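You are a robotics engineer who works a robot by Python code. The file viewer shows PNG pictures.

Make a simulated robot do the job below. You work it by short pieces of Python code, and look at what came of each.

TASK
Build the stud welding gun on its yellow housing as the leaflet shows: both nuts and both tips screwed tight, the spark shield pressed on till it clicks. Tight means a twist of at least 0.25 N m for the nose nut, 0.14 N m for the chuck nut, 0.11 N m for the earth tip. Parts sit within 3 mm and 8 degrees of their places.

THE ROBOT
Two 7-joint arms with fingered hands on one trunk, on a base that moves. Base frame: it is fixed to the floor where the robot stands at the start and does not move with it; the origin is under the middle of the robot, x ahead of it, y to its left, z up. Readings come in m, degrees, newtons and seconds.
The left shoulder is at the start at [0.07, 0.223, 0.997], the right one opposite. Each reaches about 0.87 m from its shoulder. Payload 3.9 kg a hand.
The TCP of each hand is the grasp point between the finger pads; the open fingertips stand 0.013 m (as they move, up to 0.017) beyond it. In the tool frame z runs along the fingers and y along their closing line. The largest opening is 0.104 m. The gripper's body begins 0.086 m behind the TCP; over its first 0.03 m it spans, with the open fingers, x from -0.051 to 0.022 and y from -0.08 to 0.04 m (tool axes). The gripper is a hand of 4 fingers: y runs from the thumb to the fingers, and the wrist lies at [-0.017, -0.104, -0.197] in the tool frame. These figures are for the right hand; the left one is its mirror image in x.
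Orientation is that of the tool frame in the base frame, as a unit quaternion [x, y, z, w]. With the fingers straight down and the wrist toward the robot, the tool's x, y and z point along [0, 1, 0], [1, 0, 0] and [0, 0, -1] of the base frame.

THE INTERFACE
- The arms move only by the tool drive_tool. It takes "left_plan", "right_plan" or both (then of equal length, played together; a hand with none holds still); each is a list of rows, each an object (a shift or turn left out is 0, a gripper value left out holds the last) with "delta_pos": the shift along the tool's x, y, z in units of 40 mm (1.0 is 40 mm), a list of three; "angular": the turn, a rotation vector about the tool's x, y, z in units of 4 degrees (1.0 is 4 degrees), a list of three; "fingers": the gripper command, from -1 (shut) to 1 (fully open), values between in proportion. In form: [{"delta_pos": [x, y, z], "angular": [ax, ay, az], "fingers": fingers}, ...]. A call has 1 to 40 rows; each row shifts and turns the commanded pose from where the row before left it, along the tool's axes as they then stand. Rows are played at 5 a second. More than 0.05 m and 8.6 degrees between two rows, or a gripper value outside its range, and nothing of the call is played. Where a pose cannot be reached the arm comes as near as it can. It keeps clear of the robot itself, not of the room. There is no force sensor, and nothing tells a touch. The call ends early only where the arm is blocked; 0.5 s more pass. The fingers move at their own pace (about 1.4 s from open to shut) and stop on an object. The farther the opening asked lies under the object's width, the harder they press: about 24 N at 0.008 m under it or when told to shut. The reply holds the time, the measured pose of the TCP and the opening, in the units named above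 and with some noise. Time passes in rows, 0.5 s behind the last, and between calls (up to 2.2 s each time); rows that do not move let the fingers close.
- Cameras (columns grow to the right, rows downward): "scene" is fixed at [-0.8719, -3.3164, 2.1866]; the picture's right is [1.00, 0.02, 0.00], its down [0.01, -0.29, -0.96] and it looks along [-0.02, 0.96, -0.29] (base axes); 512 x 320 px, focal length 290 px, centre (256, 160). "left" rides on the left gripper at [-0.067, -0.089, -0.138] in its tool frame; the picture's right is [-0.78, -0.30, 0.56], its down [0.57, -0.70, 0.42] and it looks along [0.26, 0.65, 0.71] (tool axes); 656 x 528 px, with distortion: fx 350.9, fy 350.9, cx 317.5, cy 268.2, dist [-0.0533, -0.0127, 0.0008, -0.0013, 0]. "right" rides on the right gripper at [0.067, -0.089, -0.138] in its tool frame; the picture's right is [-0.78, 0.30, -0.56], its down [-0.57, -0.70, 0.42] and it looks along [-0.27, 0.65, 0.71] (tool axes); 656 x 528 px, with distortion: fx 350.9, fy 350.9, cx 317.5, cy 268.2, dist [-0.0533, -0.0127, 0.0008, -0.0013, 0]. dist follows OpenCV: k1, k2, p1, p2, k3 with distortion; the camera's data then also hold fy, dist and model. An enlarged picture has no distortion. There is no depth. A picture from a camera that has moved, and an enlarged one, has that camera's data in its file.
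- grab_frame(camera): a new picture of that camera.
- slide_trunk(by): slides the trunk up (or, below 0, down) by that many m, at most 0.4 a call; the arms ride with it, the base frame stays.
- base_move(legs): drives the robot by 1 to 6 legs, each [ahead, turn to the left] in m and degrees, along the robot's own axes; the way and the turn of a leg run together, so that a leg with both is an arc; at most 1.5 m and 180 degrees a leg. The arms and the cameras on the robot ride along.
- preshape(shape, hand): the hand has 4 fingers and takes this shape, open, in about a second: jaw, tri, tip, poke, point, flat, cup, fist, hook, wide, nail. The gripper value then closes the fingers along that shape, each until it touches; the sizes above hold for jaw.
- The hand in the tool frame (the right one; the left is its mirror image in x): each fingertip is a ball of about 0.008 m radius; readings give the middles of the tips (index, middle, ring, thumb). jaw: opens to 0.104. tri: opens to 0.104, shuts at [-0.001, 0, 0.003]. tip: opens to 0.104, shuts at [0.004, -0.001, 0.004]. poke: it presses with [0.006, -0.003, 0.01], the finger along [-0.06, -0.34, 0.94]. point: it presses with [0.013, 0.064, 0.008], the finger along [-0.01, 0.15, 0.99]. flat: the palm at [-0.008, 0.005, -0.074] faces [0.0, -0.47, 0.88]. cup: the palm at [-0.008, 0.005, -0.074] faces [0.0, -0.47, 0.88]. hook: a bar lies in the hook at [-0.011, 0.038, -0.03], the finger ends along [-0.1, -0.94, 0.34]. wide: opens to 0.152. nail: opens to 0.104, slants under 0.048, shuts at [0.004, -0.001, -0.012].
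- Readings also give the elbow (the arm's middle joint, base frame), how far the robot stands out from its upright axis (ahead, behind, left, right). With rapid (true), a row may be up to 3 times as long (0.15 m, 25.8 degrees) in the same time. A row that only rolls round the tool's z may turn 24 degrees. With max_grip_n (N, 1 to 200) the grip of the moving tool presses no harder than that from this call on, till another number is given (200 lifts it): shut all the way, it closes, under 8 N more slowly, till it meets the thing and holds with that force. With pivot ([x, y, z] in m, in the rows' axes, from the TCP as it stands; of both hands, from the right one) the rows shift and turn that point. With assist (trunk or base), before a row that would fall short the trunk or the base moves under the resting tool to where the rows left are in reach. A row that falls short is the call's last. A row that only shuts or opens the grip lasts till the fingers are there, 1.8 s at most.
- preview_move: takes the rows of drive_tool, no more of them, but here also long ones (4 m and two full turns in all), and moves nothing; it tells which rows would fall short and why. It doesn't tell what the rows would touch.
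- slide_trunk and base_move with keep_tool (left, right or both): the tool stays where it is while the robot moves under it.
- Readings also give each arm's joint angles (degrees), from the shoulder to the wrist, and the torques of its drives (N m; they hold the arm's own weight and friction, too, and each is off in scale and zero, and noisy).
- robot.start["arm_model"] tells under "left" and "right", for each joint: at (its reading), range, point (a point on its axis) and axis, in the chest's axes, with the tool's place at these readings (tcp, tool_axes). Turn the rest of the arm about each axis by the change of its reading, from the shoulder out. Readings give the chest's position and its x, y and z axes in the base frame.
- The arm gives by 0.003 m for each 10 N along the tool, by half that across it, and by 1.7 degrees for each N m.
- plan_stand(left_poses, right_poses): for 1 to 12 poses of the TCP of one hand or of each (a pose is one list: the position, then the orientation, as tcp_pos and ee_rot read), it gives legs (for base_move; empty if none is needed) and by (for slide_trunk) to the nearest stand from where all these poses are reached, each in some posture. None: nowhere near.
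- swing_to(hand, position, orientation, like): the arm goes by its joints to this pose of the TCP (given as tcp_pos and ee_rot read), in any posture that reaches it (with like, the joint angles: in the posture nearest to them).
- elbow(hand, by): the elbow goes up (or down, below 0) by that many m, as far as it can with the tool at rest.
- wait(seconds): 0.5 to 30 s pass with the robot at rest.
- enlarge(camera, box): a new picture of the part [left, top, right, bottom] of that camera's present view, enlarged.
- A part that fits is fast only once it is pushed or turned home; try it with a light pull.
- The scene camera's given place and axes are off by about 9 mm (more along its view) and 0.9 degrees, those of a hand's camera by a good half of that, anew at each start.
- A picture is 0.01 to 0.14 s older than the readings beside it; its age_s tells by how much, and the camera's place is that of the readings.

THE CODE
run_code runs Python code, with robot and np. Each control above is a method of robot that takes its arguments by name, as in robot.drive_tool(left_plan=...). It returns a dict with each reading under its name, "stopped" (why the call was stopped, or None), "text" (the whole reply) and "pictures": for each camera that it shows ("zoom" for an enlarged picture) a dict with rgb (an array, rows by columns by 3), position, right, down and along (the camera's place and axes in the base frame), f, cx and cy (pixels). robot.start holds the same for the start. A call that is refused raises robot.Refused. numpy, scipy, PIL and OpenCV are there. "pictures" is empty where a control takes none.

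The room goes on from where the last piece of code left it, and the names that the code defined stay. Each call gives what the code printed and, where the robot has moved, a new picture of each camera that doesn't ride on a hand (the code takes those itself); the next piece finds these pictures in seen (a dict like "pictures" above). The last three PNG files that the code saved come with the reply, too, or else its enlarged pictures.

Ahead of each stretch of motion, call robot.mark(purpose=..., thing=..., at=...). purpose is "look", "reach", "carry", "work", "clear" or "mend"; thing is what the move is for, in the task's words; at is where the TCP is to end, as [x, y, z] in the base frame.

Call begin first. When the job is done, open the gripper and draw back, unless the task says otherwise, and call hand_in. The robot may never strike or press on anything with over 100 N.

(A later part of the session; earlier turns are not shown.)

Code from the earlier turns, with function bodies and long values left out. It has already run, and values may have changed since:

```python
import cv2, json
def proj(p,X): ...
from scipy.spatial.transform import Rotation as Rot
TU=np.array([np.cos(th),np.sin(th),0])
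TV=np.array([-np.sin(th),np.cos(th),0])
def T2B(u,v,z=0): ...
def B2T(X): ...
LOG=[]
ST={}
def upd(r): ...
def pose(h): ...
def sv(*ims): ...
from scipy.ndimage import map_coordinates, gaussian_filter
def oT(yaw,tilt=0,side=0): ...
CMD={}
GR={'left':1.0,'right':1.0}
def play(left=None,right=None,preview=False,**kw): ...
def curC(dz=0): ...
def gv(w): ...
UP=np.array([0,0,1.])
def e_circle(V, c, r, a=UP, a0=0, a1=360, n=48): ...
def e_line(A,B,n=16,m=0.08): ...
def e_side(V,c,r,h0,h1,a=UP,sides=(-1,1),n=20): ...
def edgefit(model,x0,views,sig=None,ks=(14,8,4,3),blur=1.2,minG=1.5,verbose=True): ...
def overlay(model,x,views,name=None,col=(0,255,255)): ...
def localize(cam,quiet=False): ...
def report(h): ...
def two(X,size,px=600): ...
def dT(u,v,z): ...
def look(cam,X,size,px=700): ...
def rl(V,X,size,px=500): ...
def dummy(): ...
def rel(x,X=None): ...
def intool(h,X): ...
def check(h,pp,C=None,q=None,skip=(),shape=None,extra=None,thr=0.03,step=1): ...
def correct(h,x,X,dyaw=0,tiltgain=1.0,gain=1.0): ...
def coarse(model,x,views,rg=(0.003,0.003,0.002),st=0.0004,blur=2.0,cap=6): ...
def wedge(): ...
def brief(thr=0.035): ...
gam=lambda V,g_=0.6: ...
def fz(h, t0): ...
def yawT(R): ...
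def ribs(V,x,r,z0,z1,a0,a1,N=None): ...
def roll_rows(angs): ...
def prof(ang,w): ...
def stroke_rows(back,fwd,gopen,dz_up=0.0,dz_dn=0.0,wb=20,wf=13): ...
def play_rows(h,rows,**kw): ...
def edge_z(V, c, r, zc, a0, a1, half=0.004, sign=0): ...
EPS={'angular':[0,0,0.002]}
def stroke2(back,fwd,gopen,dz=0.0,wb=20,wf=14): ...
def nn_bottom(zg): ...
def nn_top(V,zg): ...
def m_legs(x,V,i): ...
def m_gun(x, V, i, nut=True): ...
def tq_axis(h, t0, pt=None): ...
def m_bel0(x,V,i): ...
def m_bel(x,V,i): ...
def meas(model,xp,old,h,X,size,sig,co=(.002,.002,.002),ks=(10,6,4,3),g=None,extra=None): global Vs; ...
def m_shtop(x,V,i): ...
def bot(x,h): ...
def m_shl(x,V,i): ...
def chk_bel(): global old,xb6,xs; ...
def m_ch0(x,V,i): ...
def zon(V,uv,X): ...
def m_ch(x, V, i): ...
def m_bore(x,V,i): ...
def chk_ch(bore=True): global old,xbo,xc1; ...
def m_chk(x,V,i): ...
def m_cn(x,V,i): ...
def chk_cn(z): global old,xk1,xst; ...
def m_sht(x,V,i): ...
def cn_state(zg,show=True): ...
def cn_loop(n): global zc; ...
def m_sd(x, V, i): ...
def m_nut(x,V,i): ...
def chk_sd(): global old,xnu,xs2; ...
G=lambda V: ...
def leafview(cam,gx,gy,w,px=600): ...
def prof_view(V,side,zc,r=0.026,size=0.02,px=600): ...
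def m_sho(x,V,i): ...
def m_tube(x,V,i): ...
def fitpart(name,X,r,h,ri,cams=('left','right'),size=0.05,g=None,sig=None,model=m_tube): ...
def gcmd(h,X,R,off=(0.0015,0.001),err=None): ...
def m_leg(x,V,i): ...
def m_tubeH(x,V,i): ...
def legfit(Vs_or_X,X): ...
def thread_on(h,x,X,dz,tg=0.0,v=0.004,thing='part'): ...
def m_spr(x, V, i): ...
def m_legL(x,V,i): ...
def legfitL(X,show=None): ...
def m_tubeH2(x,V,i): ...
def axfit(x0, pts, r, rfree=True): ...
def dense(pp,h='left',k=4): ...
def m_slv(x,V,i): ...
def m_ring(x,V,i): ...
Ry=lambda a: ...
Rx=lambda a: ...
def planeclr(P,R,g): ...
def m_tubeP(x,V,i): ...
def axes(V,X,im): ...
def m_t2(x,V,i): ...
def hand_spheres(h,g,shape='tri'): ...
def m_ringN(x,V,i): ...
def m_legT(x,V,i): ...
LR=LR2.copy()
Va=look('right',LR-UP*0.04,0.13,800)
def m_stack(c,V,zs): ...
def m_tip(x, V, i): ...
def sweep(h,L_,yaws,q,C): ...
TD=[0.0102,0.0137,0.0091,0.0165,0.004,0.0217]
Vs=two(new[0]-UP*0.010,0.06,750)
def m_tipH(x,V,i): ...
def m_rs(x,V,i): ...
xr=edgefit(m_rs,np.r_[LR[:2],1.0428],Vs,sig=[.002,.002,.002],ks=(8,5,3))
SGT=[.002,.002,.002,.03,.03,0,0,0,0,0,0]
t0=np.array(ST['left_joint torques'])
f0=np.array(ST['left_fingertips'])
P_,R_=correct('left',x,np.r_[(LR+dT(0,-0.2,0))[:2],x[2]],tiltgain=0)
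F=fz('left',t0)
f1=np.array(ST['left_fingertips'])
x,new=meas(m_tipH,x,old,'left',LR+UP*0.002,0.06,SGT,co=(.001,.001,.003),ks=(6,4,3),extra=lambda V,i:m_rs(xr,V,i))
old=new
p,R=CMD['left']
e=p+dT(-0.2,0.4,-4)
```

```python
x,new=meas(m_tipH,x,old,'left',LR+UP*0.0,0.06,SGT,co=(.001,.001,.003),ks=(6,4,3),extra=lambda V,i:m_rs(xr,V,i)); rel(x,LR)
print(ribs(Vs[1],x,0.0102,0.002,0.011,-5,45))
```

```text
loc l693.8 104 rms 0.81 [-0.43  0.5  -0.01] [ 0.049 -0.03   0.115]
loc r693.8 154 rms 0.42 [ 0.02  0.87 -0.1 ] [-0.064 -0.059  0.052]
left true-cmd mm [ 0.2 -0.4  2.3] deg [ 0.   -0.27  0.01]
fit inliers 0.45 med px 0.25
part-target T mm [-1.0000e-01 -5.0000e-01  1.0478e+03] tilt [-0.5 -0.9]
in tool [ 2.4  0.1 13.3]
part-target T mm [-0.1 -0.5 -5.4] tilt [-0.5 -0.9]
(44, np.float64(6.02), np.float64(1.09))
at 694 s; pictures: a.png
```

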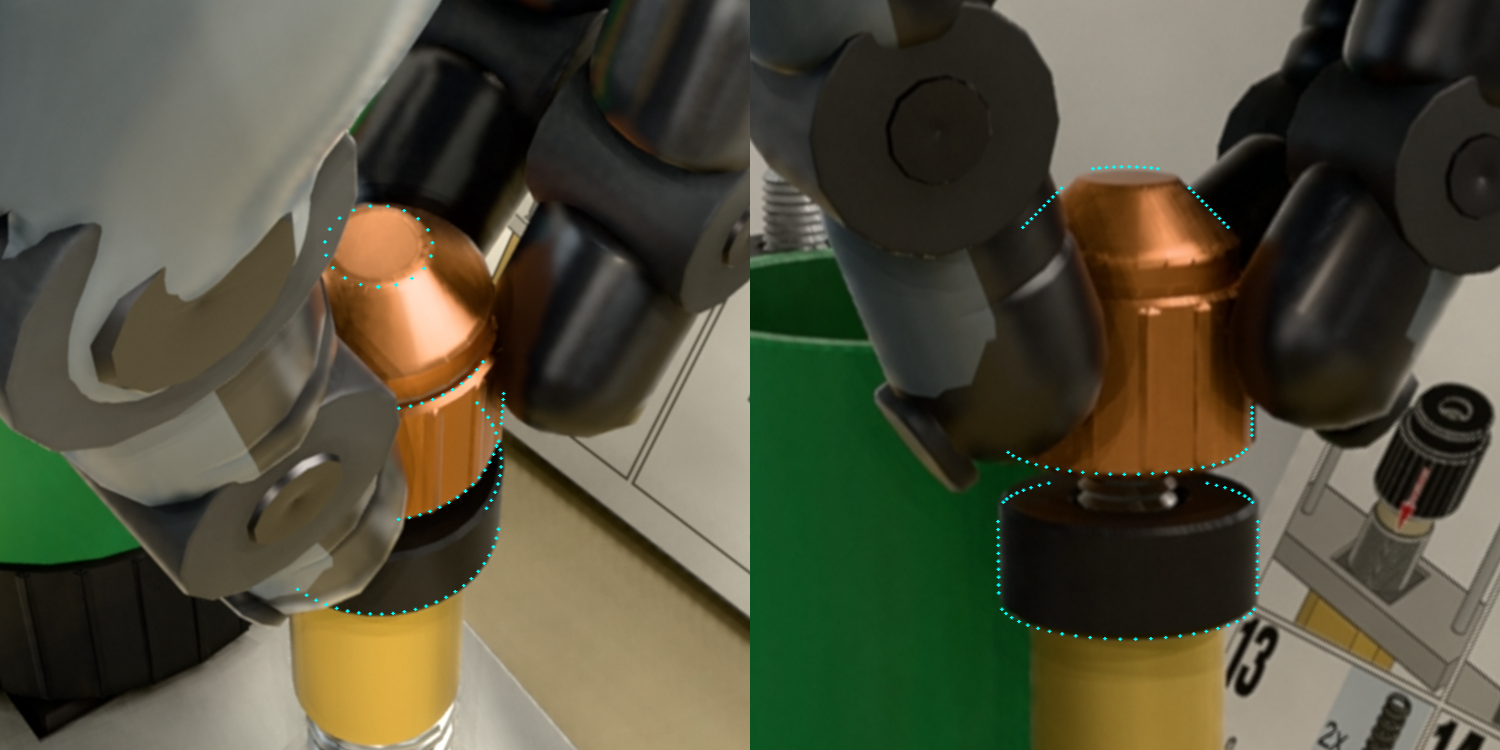

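```python
def play_piv(h,rows,piv,preview=False,**kw):
    p,R=CMD[h]; p=p.copy(); g=GR[h]; piv=np.array(piv,float); pp=[]
    for w in rows:
        c=p+R@piv+R@np.array(w.get('delta_pos',[0,0,0]))*0.04; R=R@Rot.from_rotvec(np.radians(np.array(w.get('angular',[0,0,0]),float)*4)).as_matrix(); p=c-R@piv; g=w.get('fingers',g); pp.append((p,R,g))
    rr=[{k:(list(map(float,v)) if k!='fingers' else float(v)) for k,v in w.items()} for w in rows]
    if preview: print(robot.preview_move(**{h+'_plan':rr},pivot=list(map(float,piv)))['text'][:300]); return pp
    r=upd(robot.drive_tool(**{h+'_plan':rr},pivot=list(map(float,piv)),**kw)); CMD[h]=[p,R]; GR[h]=g
    pm,Rm=pose(h); print(h,'t',ST['time'],'yaw',round(yawT(R)),'err mm',((pm-p)*1000).round(1),'deg',np.degrees(Rot.from_matrix(Rm@R.T).as_rotvec()).round(2),'open',ST[h+'_opening'],'q',ST[h+'_joint angles'],'tq',ST[h+'_joint torques'][4:]); print('   tips',(np.array(ST[h+'_fingertips'])[[0,1,3]]*1000).round(1).tolist()); return r
p,R=CMD['left']; piv=R.T@(LR*[1,1,0]+UP*p[2]-np.array([0.001,0,0])-p); piv[2]=0; print(piv*1000,'tool tilt',np.degrees(np.arccos(-R[2,2])),EPS)
rows=roll_rows(prof(-180,13))
try:
    pp=play_piv('left',rows,piv,preview=True)
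    check('left',[(a,b,gv(0.024)) for a,b,c in dense(pp,k=2)],thr=None); print(brief(0.1))
except Exception as ex: print(ex)
print([t for t in sweep('left',LR,np.arange(10,-191,-5),np.array(ST['left_joint angles']),curC()) if t[0]<-130 and t[0]%10==0])
```

```text
[ 2.62872251 -0.2926019   0.        ] tool tilt 0.806916944372439 {'angular': [0, 0, 0.002]}
every row is in reach
left fingertips at the last pose, as now bent (base frame): [[0.932, -0.064, 1.055], [0.931, -0.083, 1.055], [0.947, -0.102, 1.124], [0.959, -0.071, 1.056]]
({'housing': (92, 'hand11'), 'thread': (61, 'hand11'), 'shaft': (31, 'hand11'), 'bush2': (54, 'hand11'), 'legL': (81, 'hand12'), 'legR': (7, 'hand11'), 'plate': (80, 'hand0'), 'nose': (44, 'hand11'), 'bel': (36, 'hand11'), 'chuck': (18, 'hand12'), 'cn': (22, 'hand11'), 'shield': (5, 'hand11'), 'stackL': (78, 'hand12'), 'stackR': (6, 'hand11')}, True, 16)
[(np.int64(-140), True, [76, 39, -85, 98, 119, -62, -78]), (np.int64(-150), True, [76, 35, -84, 93, 120, -69, -86]), (np.int64(-160), True, [77, 32, -84, 90, 120, -75, -94]), (np.int64(-170), True, [77, 28, -84, 86, 120, -81, -102]), (np.int64(-180), True, [78, 25, -85, 84, 119, -87, -109]), (np.int64(-190), True, [79, 22, -85, 82, 117, -91, -116])]
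at 694 s; pictures: scene
```

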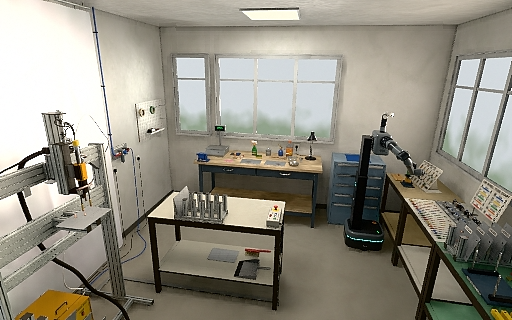

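```python
robot.mark(purpose='work',thing='copper tip',at=list(map(float,pp[-1][0])))
play_piv('left',rows,piv); dummy()
```

```text
left t 697.2 yaw -168 err mm [ 2. -0.  2.] deg [-0.15  0.   -0.25] open 0.0094 q [77.0, 29.5, -83.5, 88.7, 118.6, -80.4, -98.9] tq [-0.12, 0.59, -0.05]
   tips [[-8.0, 9.8, 3.4], [11.4, 12.6, 4.2], [0.7, -15.1, 2.8]]
at 697 s; pictures: scene, n.png
```

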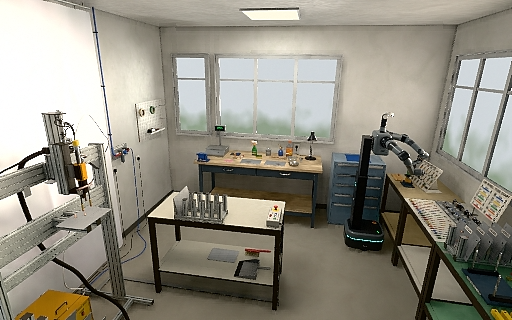

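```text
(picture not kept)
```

```python
def tipz(L_,zc,name='b.png',a0=-35,a1=35,show=True):
    localize('right',quiet=True); V=look('right',L_*[1,1,0]+UP*(zc+0.008),0.05,750); G_=gam(V,0.7)
    zt=zc+0.0217; e1=V['position']-L_; e1[2]=0; e1/=np.linalg.norm(e1)
    print('bottom edge z',edge_z(G_,L_,0.0100,zc,a0,a1,half=0.002),'top far edge z',edge_z(G_,L_,0.004,zt,150,210,half=0.003),'ring bottom',edge_z(G_,L_,0.0105,1.0345,-35,35,half=0.003))
    if show: sv((name,overlay(m_tipH,np.r_[L_[:2],zc,0,0,TD],[V])))
    return V
V=tipz(LR,1.0472)
```

```text
bottom edge z 1046.3 top far edge z 1066.91 ring bottom 1032.44
at 697 s; pictures: b.png
```

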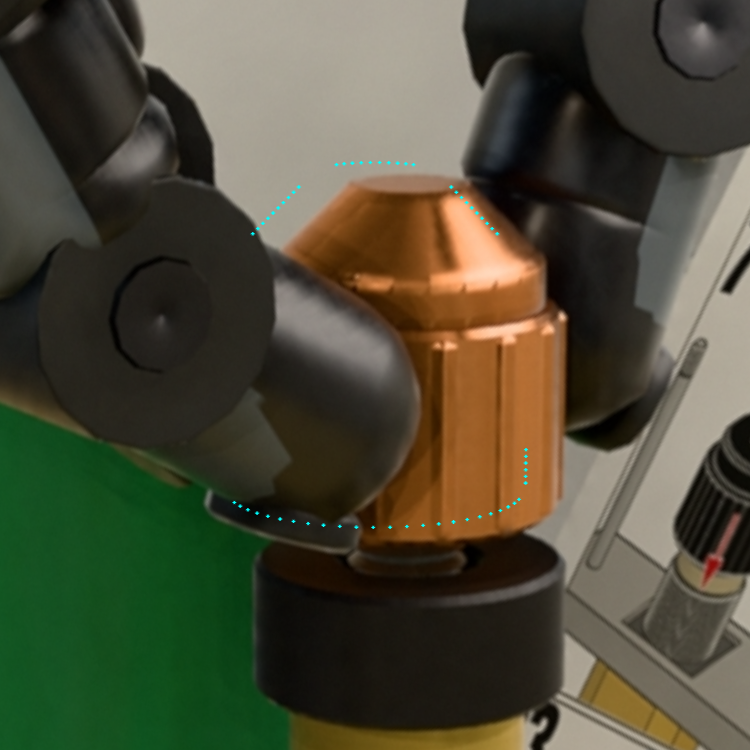

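```python
Va2=look('right',LR-UP*0.04,0.13,800); localize('left'); new=report('left'); print(B2T(new[0]),B2T(LR))
Vw=look('right',T2B(0.14,-0.43,0.94),0.16,800); Vw0=rl(Va,T2B(0.14,-0.43,0.94),0.16,800)
def blend(A,B):
    a=cv2.cvtColor(A['rgb'],cv2.COLOR_RGB2GRAY); b=cv2.cvtColor(B['rgb'],cv2.COLOR_RGB2GRAY); return np.dstack([a,b,b])
sv(('c.png',np.hstack([blend(Va,Va2),Vw['rgb']])))
```

```text
leaflet not in view
left true-cmd mm [ 2.9 -0.3  3.2] deg [-0.27  0.03 -0.05]
[ 0.14011707 -0.45533252  1.06203103] [ 0.13898085 -0.45787041  1.0532479 ]
at 697 s; pictures: c.png
```

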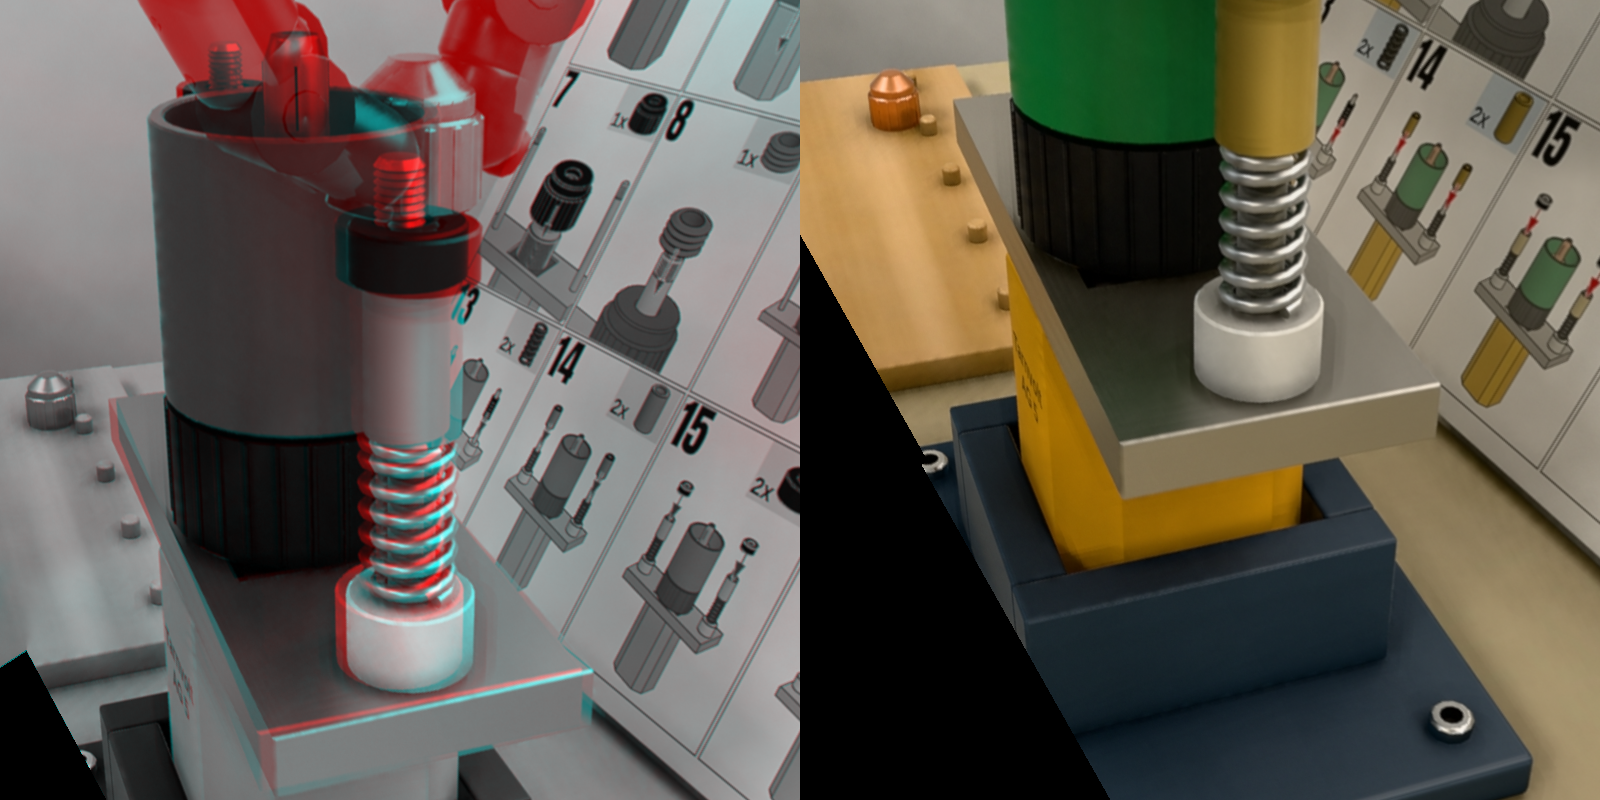

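```python
def m_tr(x,V,i):
    # x: ring top centre (3), tip bottom z, tip offset along the picture's right
    c=x[:3]; e1=V['position']-c; e1[2]=0; e1/=np.linalg.norm(e1); e2=np.cross(UP,e1); t=np.r_[c[:2],x[3]]+e2*x[4]
    E=[e_circle(V,c-UP*0.0077,0.0105,UP,-75,75,24)]+e_side(V,c,0.0105,-0.007,-0.001,n=10)
    E+=[e_circle(V,t+UP*0.0217,0.004,UP,135,225,12)]+[e_line(t+UP*0.0217+s*e2*0.0042,t+UP*0.0165+s*e2*0.0093,10,0.2) for s in(-1,1)]
    return E
def tipz(L_,zc,name='b.png',zr=1.0424):
    localize('right',quiet=True); V=gam(look('right',L_*[1,1,0]+UP*(zc+0.004),0.05,750),0.75)
    x0=np.r_[L_[:2],zr,zc,0]; best=None
    for du in (-2,-1,0,1,2):
        y=x0.copy(); y[:3]+=dT(du,0,0); y=edgefit(lambda z,V,i:m_tr(np.r_[y[:3]+TU*z[0]+UP*z[1],z[2],z[3]],V,i),np.r_[0,0,zc,0],[V],sig=[.003,.002,.003,.0003],ks=(12,6,3),verbose=False); y=np.r_[x0[:3]+dT(du,0,0)+TU*y[0]+UP*y[1],y[2],y[3]]
        im=gaussian_filter(V['rgb'].astype(np.float32),(1.2,1.2,0)); gy,gx=np.gradient(im,axis=(0,1)); g_=np.minimum(np.sqrt((gx**2+gy**2).sum(-1)),8); uv=proj(V,np.vstack([e[0] for e in m_tr(y,V,0)])); s=map_coordinates(g_,[uv[:,1],uv[:,0]],order=1).mean()
        if best is None or s>best[0]: best=(s,y)
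    y=best[1]; print('stack T',B2T(y[:3]).round(4),'tip bottom z %.2f'%(y[3]*1000),'gap %.2f'%((y[3]-y[2])*1000),'off %.2f'%(y[4]*1000))
    sv((name,overlay(m_tr,y,[V]))); return y,V
y,V=tipz(LR+dT(2,0,0),1.0465)
```

```text
stack T [ 0.1413 -0.4579  1.0418] tip bottom z 1046.26 gap 4.47 off 0.44
at 697 s; pictures: b.png
```

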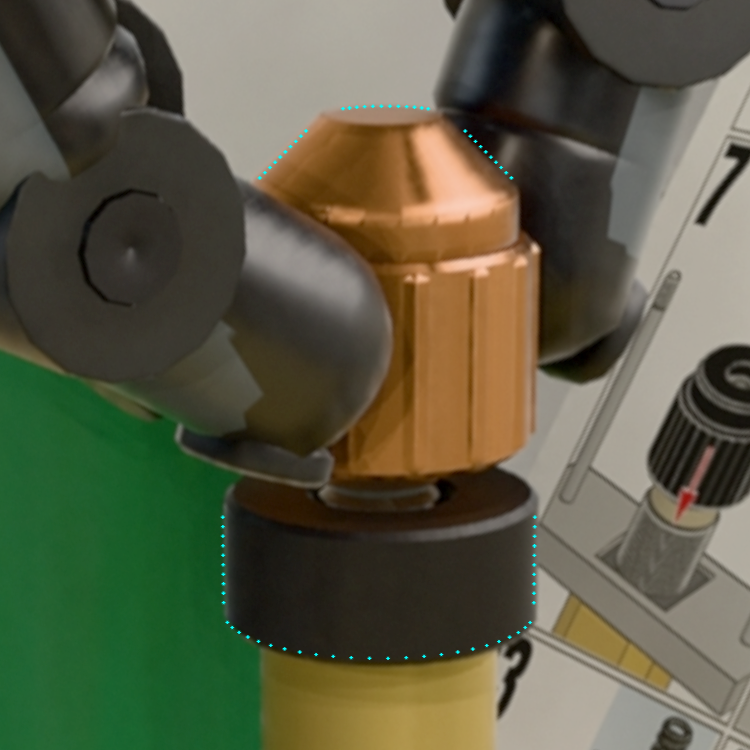

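```python
PIV=np.array([0.001,0.0013,0])
def stroke3(h,C_,z,back,fwd,gopen,dz=0.0008,wb=20,wf=13,N=8,piv=PIV,go=True):
    p,R=CMD[h]; y0=yawT(R); Rl=oT(y0); c=p+R@piv; tgt=np.r_[C_[:2],z]
    a=dict(EPS); a['fingers']=gopen
    b={'angular':list(np.degrees(Rot.from_matrix(R.T@Rl).as_rotvec())/4+np.array([0,0,-0.002])),'delta_pos':list(R.T@(tgt-c)/0.04)}
    c_=dict(EPS); c_['fingers']=-1; d={'angular':[0,0,-0.002]}; e={'angular':[0,0,0],'delta_pos':[0,0,dz/0.04]}
    rows=[a,b]+roll_rows(prof(back,wb))+[c_,d,e]+roll_rows(prof(-fwd,wf))
    robot.mark(purpose='work',thing='copper tip',at=list(map(float,tgt)))
    return play_piv(h,rows,piv,max_grip_n=N) if go else rows
CR=LR+dT(0.8,0.3,0)
stroke3('left',CR,1.0592,180,180,gv(0.024))
y,V=tipz(LR+dT(2,0,0),1.0456)
```

```text
left t 705.5 yaw -168 err mm [ 1.1  1.9 -0.1] deg [-0.08  0.08  0.24] open 0.014 q [77.3, 29.1, -84.2, 87.2, 119.9, -80.0, -100.4] tq [-0.23, 0.19, 0.09]
   tips [[-8.5, 11.6, 3.1], [10.7, 12.8, 3.2], [0.0, -15.2, 1.7]]
stack T [ 0.1427 -0.4579  1.0421] tip bottom z 1046.02 gap 3.96 off 0.17
at 706 s; pictures: scene, b.png
```

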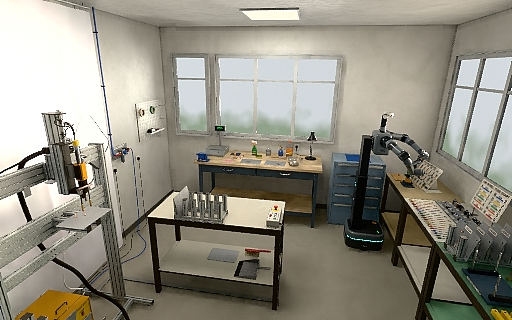

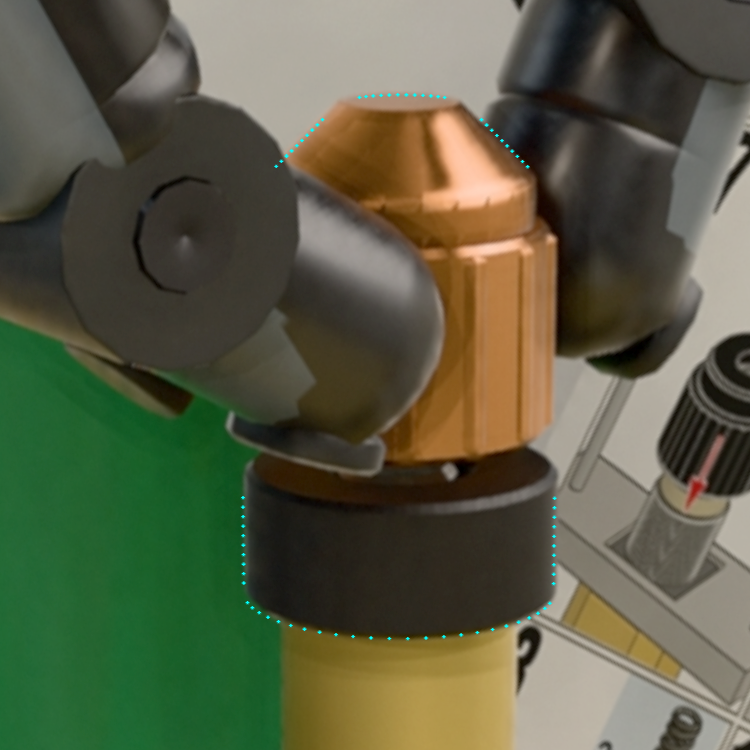

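```python
CR=LR+dT(0.2,0.3,0)
for k in range(3):
    zc=y[3]; r=stroke3('left',CR,zc+0.0133,180,180,gv(0.024))
    if r.get('stopped'): break
    g0=y[3]-y[2]; y,V=tipz(LR+dT(2.5,0,0),zc-0.0005)
    if abs(ST['left_fingertips'][3][0])>0.0025 or g0-(y[3]-y[2])<0.0002: break
```

```text
left t 714.4 yaw -168 err mm [ 0.5 -1.2  1.4] deg [-0.17  0.16 -0.32] open 0.0133 q [78.5, 28.6, -85.6, 86.5, 121.2, -79.3, -101.3] tq [-0.03, 0.45, -0.06]
   tips [[-7.5, 12.9, 3.9], [10.5, 11.9, 2.4], [0.0, -15.2, 1.7]]
stack T [ 0.1412 -0.4579  1.0421] tip bottom z 1045.34 gap 3.27 off 0.08
left t 723.2 yaw -168 err mm [ 0.4 -0.4  0.1] deg [-0.41  0.07 -0.16] open 0.0122 q [80.2, 29.2, -86.9, 87.2, 122.9, -78.2, -101.8] tq [-0.2, 0.31, 0.07]
   tips [[-7.5, 12.9, 3.9], [10.6, 12.0, 3.2], [0.0, -15.2, 1.7]]
stack T [ 0.1414 -0.4579  1.0422] tip bottom z 1044.85 gap 2.61 off 0.34
left t 732.1 yaw -168 err mm [-0.   1.6 -0.1] deg [ 0.07  0.41 -0.16] open 0.0121 q [105.3, 18.1, -137.1, 75.0, -6.6, 65.2, 36.3] tq [1.2, 0.45, 0.12]
   tips [[-7.5, 11.2, 3.7], [11.8, 14.2, 2.8], [-0.3, -14.8, 3.1]]
stack T [ 0.1416 -0.4579  1.0423] tip bottom z 1044.29 gap 1.97 off 0.12
at 732 s; pictures: scene, b.png
```

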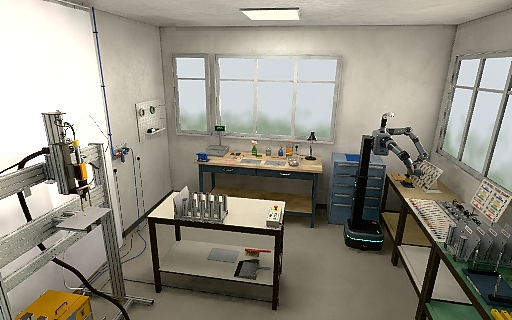

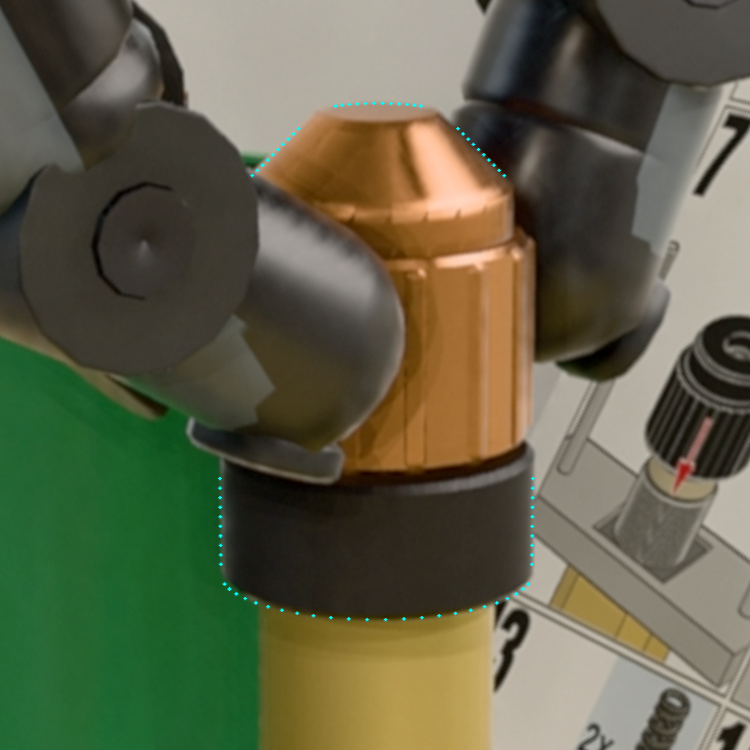

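```python
print(B2T(ST['left_elbow']).round(3),[ (l['time'],B2T(l['left_elbow']).round(3).tolist()) for l in LOG[-6:]])
rows=stroke3('left',CR,y[3]+0.0133,180,180,gv(0.024),go=False)
pp=play_piv('left',rows,PIV,preview=True)
check('left',[(a,b,gv(0.024)) for a,b,c in dense(pp,k=2)],thr=None); print(brief(0.04))
print([t for t in sweep('left',LR,np.arange(-170,16,5),np.array(ST['left_joint angles']),curC()) if t[0]%20==10])
rr=robot.enlarge(camera='scene',box=[340,95,450,165]); sv(('c.png',rr['pictures']['zoom']['rgb']))
```

```text
[ 0.091 -0.24   1.481] [(693.8, [0.01, -0.122, 1.224]), (697.2, [0.092, -0.156, 1.378]), (705.5, [0.092, -0.161, 1.379]), (714.4, [0.092, -0.162, 1.386]), (723.2, [0.095, -0.162, 1.389]), (732.1, [0.091, -0.24, 1.481])]
every row is in reach
left fingertips at the last pose, as now bent (base frame): [[0.934, -0.066, 1.053], [0.932, -0.085, 1.054], [0.952, -0.103, 1.121], [0.961, -0.073, 1.054]]
({'shaft': (28, 'hand11'), 'legR': (8, 'hand11'), 'bel': (33, 'hand11'), 'chuck': (14, 'hand12'), 'cn': (19, 'hand11'), 'shield': (3, 'hand11'), 'stackR': (6, 'hand11')}, True, 8)
[(np.int64(-170), True, [106, 17, -137, 75, -7, 66, 36]), (np.int64(-150), True, [105, 24, -137, 83, -1, 54, 46]), (np.int64(-130), True, [105, 31, -136, 93, 4, 39, 55]), (np.int64(-110), True, [104, 38, -135, 103, 9, 23, 62]), (np.int64(-90), True, [101, 44, -131, 113, 14, 4, 69]), (np.int64(-70), True, [95, 49, -125, 120, 15, -16, 78]), (np.int64(-50), True, [88, 49, -119, 125, 15, -36, 91]), (np.int64(-30), True, [85, 45, -115, 127, 18, -56, 105]), (np.int64(-10), True, [82, 39, -111, 127, 25, -73, 119]), (np.int64(10), True, [79, 33, -105, 124, 35, -89, 132])]
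at 732 s; pictures: scene, c.png
```

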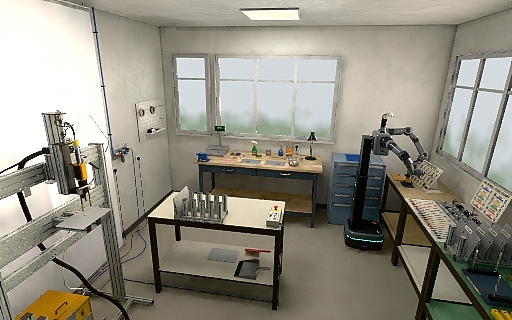

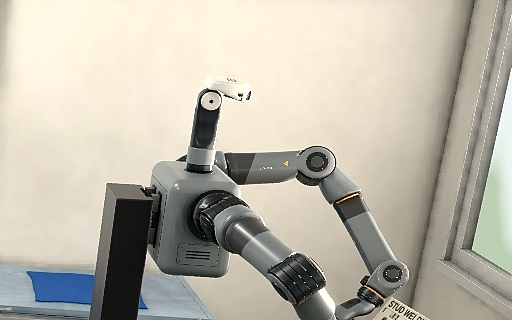

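```python
for k in range(2):
    zc=y[3]; r=stroke3('left',CR,zc+0.0133,180,180,gv(0.024))
    if r.get('stopped'): break
    g0=y[3]-y[2]; y,V=tipz(LR+dT(2.5,0,0),zc-0.0005,name='d%d.png'%k)
    if abs(ST['left_fingertips'][3][0])>0.0025 or g0-(y[3]-y[2])<0.0003: break
```

```text
left t 740.4 yaw -168 err mm [0.7 0.  0.2] deg [-0.24 -0.09 -0.24] open 0.012 q [98.9, 22.0, -127.6, 72.7, -19.1, 67.4, 43.1] tq [1.33, 0.23, 0.08]
   tips [[-8.0, 13.8, 3.9], [10.5, 13.4, 3.8], [0.0, -14.4, 2.7]]
stack T [ 0.1416 -0.4579  1.0423] tip bottom z 1043.70 gap 1.42 off 0.00
left t 748.6 yaw -168 err mm [-0.2 -0.5  0.5] deg [-0.09  0.24 -0.24] open 0.0112 q [97.6, 22.4, -125.7, 71.8, -21.2, 68.5, 44.4] tq [0.63, 0.6, 0.07]
   tips [[-7.1, 14.6, 4.8], [11.0, 12.0, 4.7], [0.0, -14.4, 2.7]]
stack T [ 0.1403 -0.4579  1.0422] tip bottom z 1043.44 gap 1.26 off -0.04
at 749 s; pictures: scene, d0.png, d1.png
```

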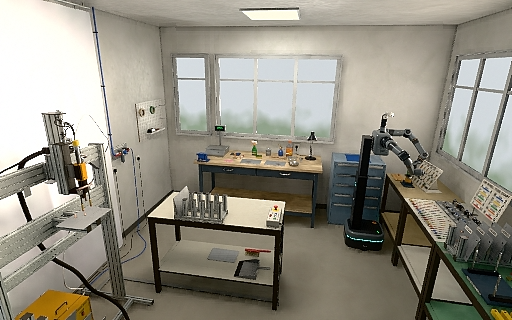

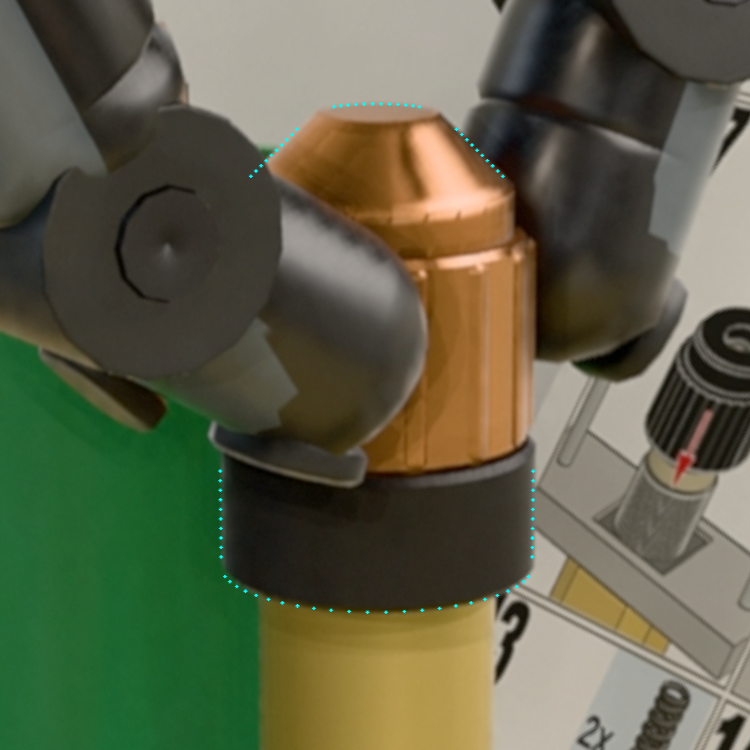

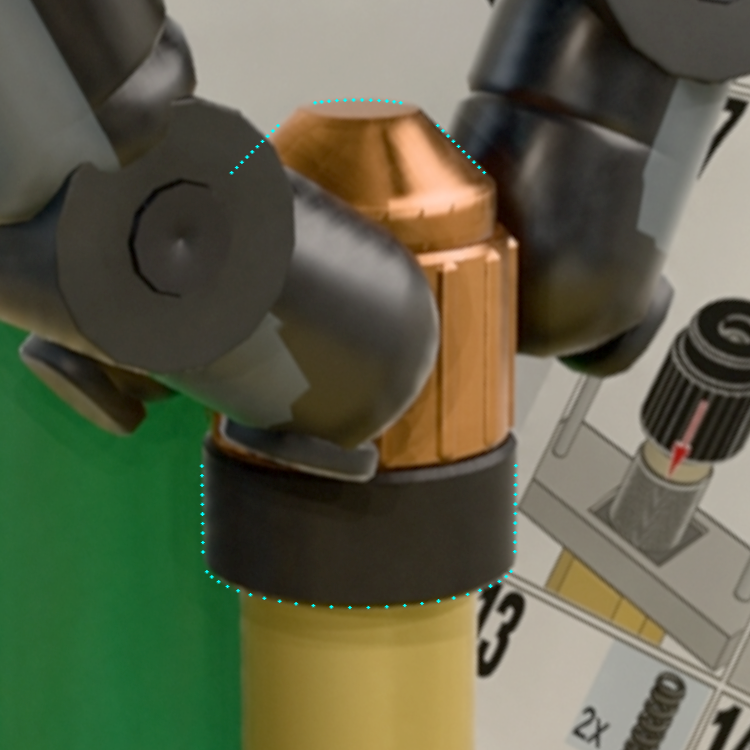

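```python
p,R=CMD['left']; y0=yawT(R); c=p+R@PIV; tgt=np.r_[(LR+dT(0.0,0,0))[:2],y[3]+0.0122]
a=dict(EPS); a['fingers']=gv(0.024); b={'angular':[0,0,-0.002],'delta_pos':list(R.T@(tgt-c)/0.04)}
rows=[a,b]+roll_rows(prof(158,20))+[{'angular':[0,0,0]},{'fingers':-1}]
robot.mark(purpose='work',thing='copper tip',at=list(map(float,tgt)))
play_piv('left',rows,PIV,max_grip_n=24); dummy()
```

```text
left t 753.6 yaw -10 err mm [ 1.1 -0.   0.1] deg [-0.03 -0.16 -0.37] open 0.0104 q [96.2, 35.1, -121.7, 126.8, 28.4, -65.4, 129.7] tq [-1.27, -0.57, 0.17]
   tips [[-7.5, 12.2, 4.0], [11.3, 13.1, 4.4], [0.0, -14.4, 2.7]]
at 754 s; pictures: scene, n.png
```

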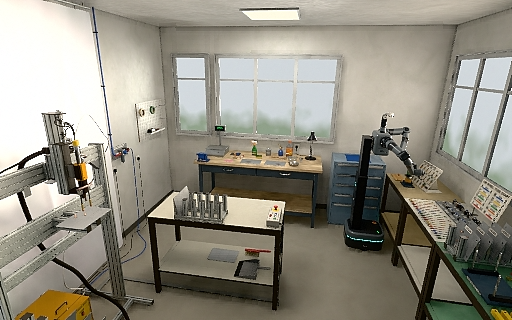

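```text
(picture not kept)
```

```python
def tipstate(L_,zc,name='e.png'):
    global Vs
    Vs=two(L_*[1,1,0]+UP*(zc+0.008),0.045,750); new=report('left')
    x=np.r_[L_[:2],zc,0,0,TD]; x=coarse(m_tipH,x,Vs,rg=(.003,.002,0)); x=edgefit(m_tipH,x,Vs,sig=[.002,.002,.001,.005,.005,0,0,0,0,0,0],ks=(6,4,3),verbose=False); print('tip T',B2T(x[:3]).round(4),'in tool',(intool('left',x[:3])*1000).round(1))
    U=[]
    for V in Vs:
        e=V['position']-x[:3]; b=np.degrees(np.arctan2(e@TV,e@TU)); A=np.radians(np.arange(-180,-20,0.25)); Z=x[2]+np.linspace(0.015,-0.001,120)
        P=(x[:3]*[1,1,0])[None,None]+0.0101*(np.cos(A)[None,:,None]*TU+np.sin(A)[None,:,None]*TV)+Z[:,None,None]*UP
        m=proj(V,P.reshape(-1,3)).reshape(len(Z),len(A),2).astype(np.float32); U.append(cv2.remap(V['rgb'],m[...,0],m[...,1],cv2.INTER_LINEAR))
    sv((name,overlay(m_tipH,x,Vs))); return x,np.vstack(U)
def strips(Us,name='f.png'):
    im=np.vstack([np.vstack([u[:120] for u in Us]),np.vstack([u[120:] for u in Us])]); im=cv2.resize(im,None,fx=2,fy=1,interpolation=cv2.INTER_CUBIC)
    for k in range(0,im.shape[1],80): im[::6,k]=(0,255,255)
    sv((name,im))
xs,U0=tipstate(LR+dT(1.3,0,0),1.0428); US=[U0]; strips(US); TQ0=np.array(ST['left_joint torques'])
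```

```text
loc l753.6 89 rms 0.72 [0.14 0.73 0.86] [-0.042 -0.048  0.109]
loc r753.6 137 rms 0.42 [-0.    0.92 -0.03] [-0.069 -0.059  0.048]
left true-cmd mm [0.1 0.  1. ] deg [-0.02 -0.18 -0.31]
tip T [ 0.1409 -0.4581  1.0426] in tool [ 1.   3.1 14. ]
at 754 s; pictures: e.png, f.png
```

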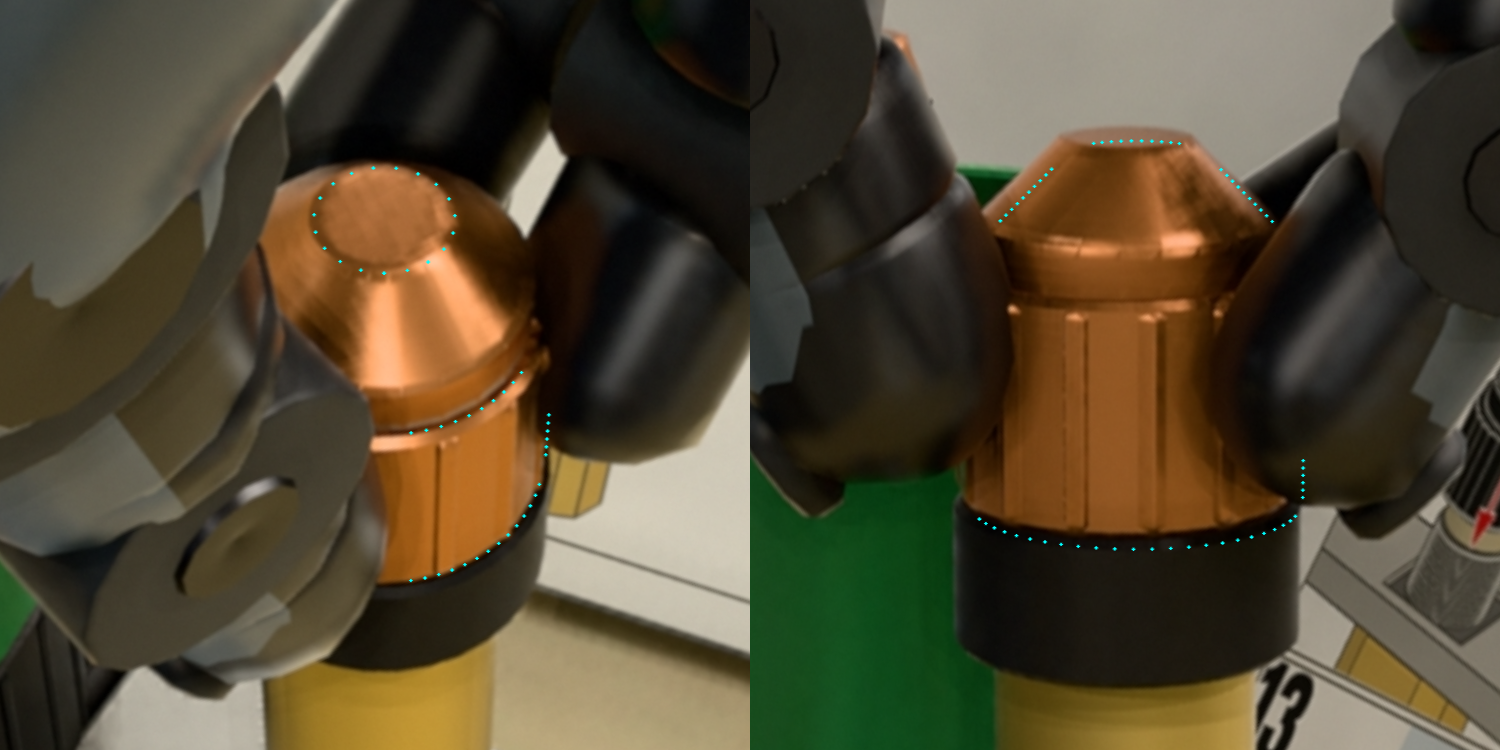

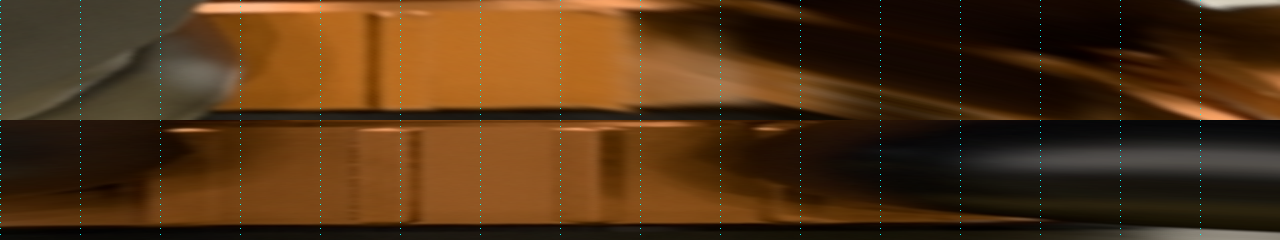

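```python
def ribview(L_,zc,n=0):
    y,V=tipz(L_,zc,name='n.png'); e1=V['position']-y[:3]; e1[2]=0; e1/=np.linalg.norm(e1); e2=np.cross(UP,e1); t=np.r_[y[:2],y[3]]+e2*y[4]
    A=np.radians(np.arange(-60,60,0.125)); Z=np.linspace(0.016,0.000,130)
    P=t[None,None]+0.0101*(np.cos(A)[None,:,None]*e1+np.sin(A)[None,:,None]*e2)+Z[:,None,None]*UP
    m=proj(V,P.reshape(-1,3)).reshape(len(Z),len(A),2).astype(np.float32); im=cv2.remap(V['rgb'],m[...,0],m[...,1],cv2.INTER_LINEAR); im[::5,::80]=(0,255,255); dummy()
    return im,V
im,V=ribview(LR+dT(1.3,0,0),1.0434); RV=[im]; VV_=[V['rgb']]
robot.mark(purpose='work',thing='copper tip',at=list(map(float,CMD['left'][0])))
play_piv('left',roll_rows([-4,-4,-4]),PIV); print(np.array(ST['left_joint torques'])-TQ0)
im,V=ribview(LR+dT(1.3,0,0),1.0434); RV.append(im); VV_.append(V['rgb']); sv(('g.png',np.vstack(RV)),('h.png',np.hstack(VV_)))
```

```text
stack T [ 0.1403 -0.4579  1.0423] tip bottom z 1043.54 gap 1.28 off -0.03
left t 754.7 yaw -22 err mm [ 1.8 -0.7 -0.6] deg [-0.1  -0.06 -0.33] open 0.0107 q [97.6, 38.2, -125.1, 126.7, 21.2, -55.7, 122.9] tq [-1.24, -0.59, 0.06]
   tips [[-7.5, 12.2, 4.0], [11.4, 10.5, 3.6], [-2.4, -14.8, 2.4]]
[ 0.05 -0.44 -0.1  -0.35  0.03 -0.02 -0.11]
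stack T [ 0.1403 -0.4579  1.0422] tip bottom z 1043.48 gap 1.28 off -0.08
at 755 s; pictures: scene, n.png, g.png, h.png
```

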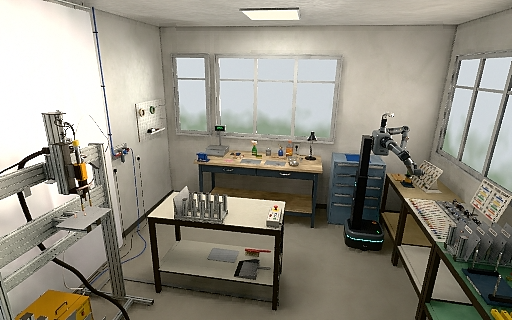

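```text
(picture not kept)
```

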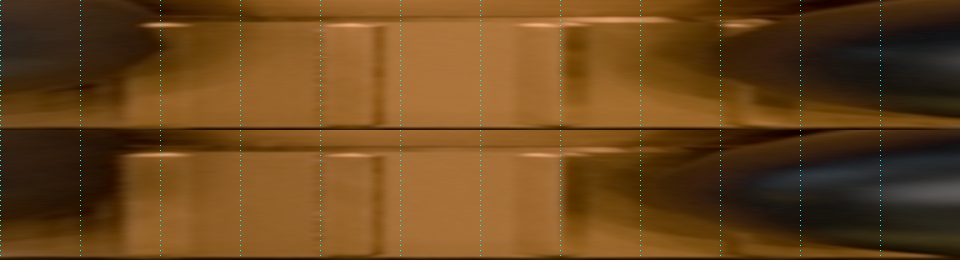

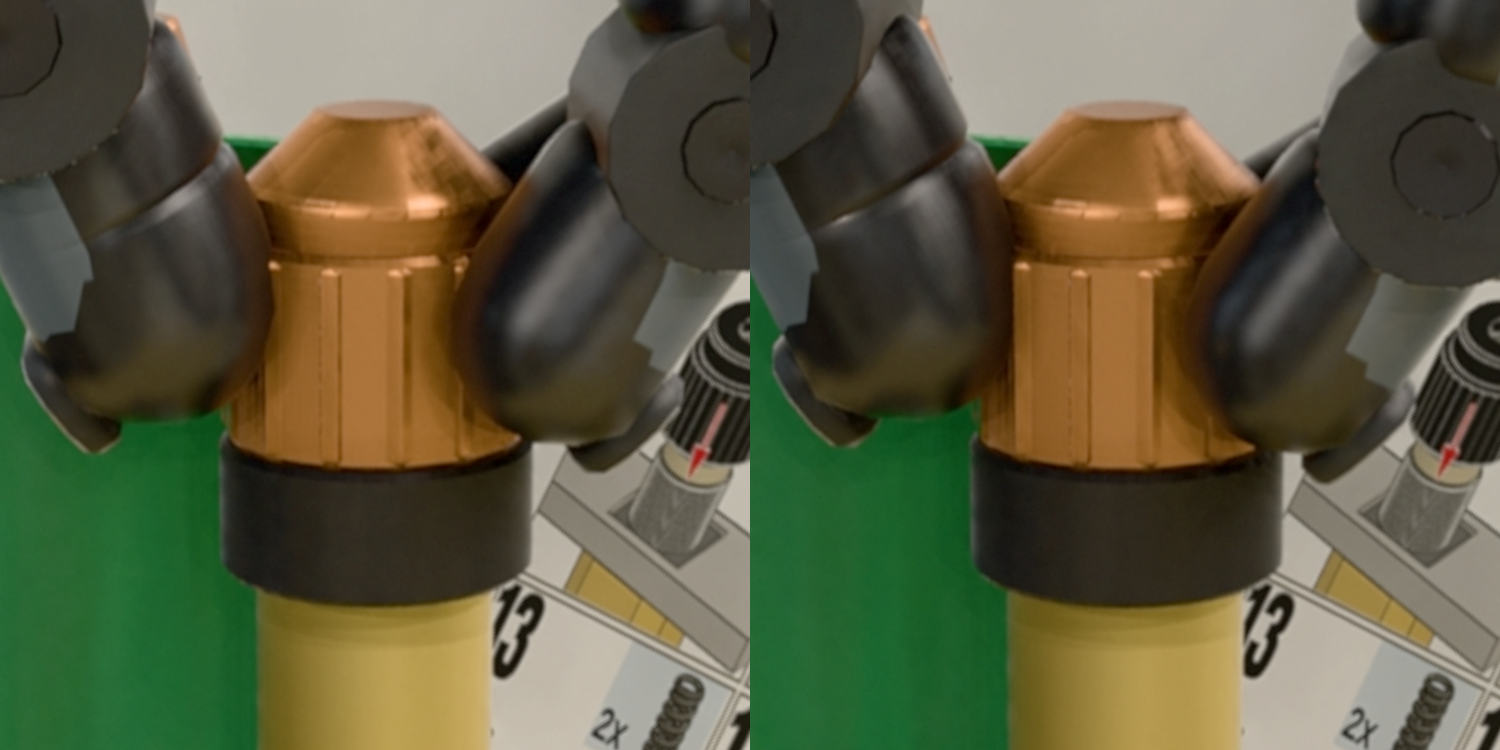

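```python
play_piv('left',roll_rows([-4,-4,-4,-4]),PIV); print(np.array(ST['left_joint torques'])-TQ0)
im,V=ribview(LR+dT(1.3,0,0),1.0434); RV.append(im); VV_.append(V['rgb']); sv(('a.png',np.vstack(RV)),('b.png',np.hstack(VV_[-2:])))
```

```text
left t 755.9 yaw -38 err mm [2.2 0.8 0.5] deg [ 0.27 -0.38 -0.08] open 0.0095 q [98.8, 41.7, -128.1, 125.2, 13.0, -42.5, 113.8] tq [-1.58, 0.75, 0.18]
   tips [[-7.5, 12.2, 4.0], [11.4, 10.5, 3.6], [-4.1, -12.9, 2.0]]
[ 0.61 -1.97  1.63  1.65 -0.31  1.32  0.01]
stack T [ 0.1402 -0.4579  1.0422] tip bottom z 1043.46 gap 1.29 off -0.16
at 756 s; pictures: scene, n.png, a.png, b.png
```

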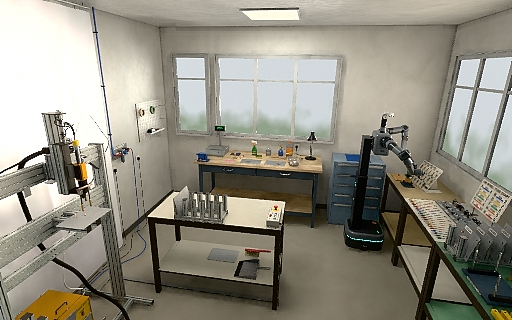

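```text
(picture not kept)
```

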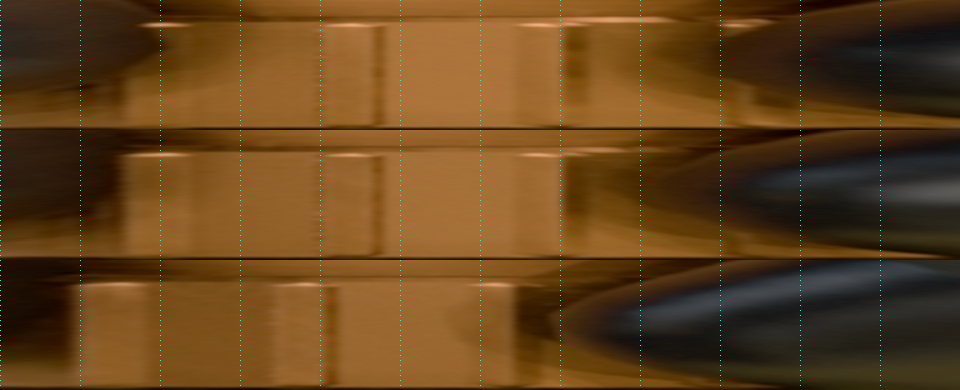

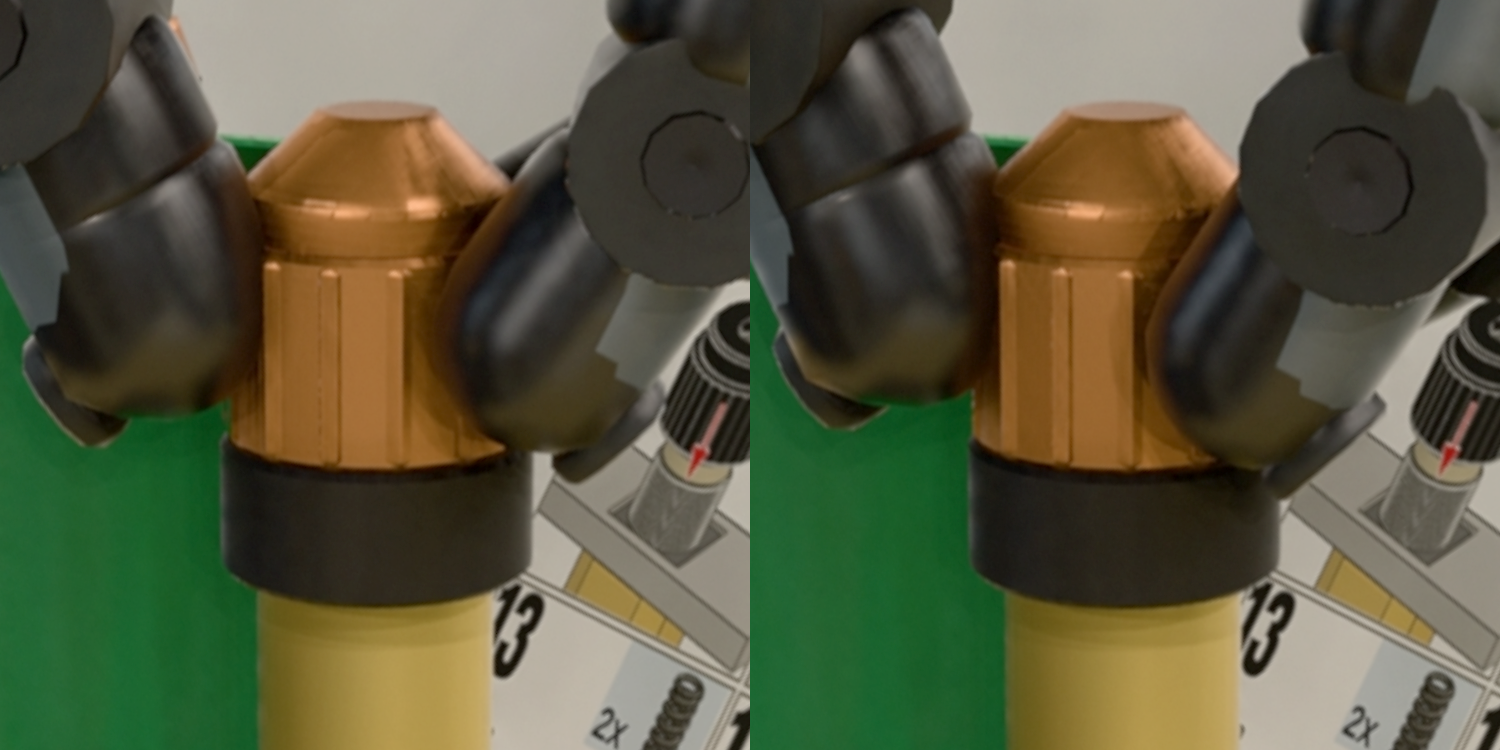

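```python
play_piv('left',roll_rows([-3.5,-3.5,-3.5,-3.5]),PIV); print(np.array(ST['left_joint torques'])-TQ0)
im,V=ribview(LR+dT(1.3,0,0),1.0434); RV.append(im); VV_.append(V['rgb']); sv(('c.png',np.vstack(RV)),('d.png',np.hstack(VV_[-2:])))
```

```text
left t 757.0 yaw -52 err mm [2.3 0.8 0.3] deg [ 0.11 -0.44  0.33] open 0.0097 q [98.7, 44.4, -129.3, 122.4, 7.1, -30.0, 105.4] tq [-1.16, 0.68, 0.02]
   tips [[-8.0, 12.7, 4.4], [11.2, 10.5, 1.8], [-4.1, -13.9, 2.1]]
[-0.38 -2.    1.01  1.11  0.11  1.25 -0.15]
stack T [ 0.1397 -0.4579  1.0422] tip bottom z 1043.41 gap 1.25 off 0.04
at 757 s; pictures: scene, n.png, c.png, d.png
```

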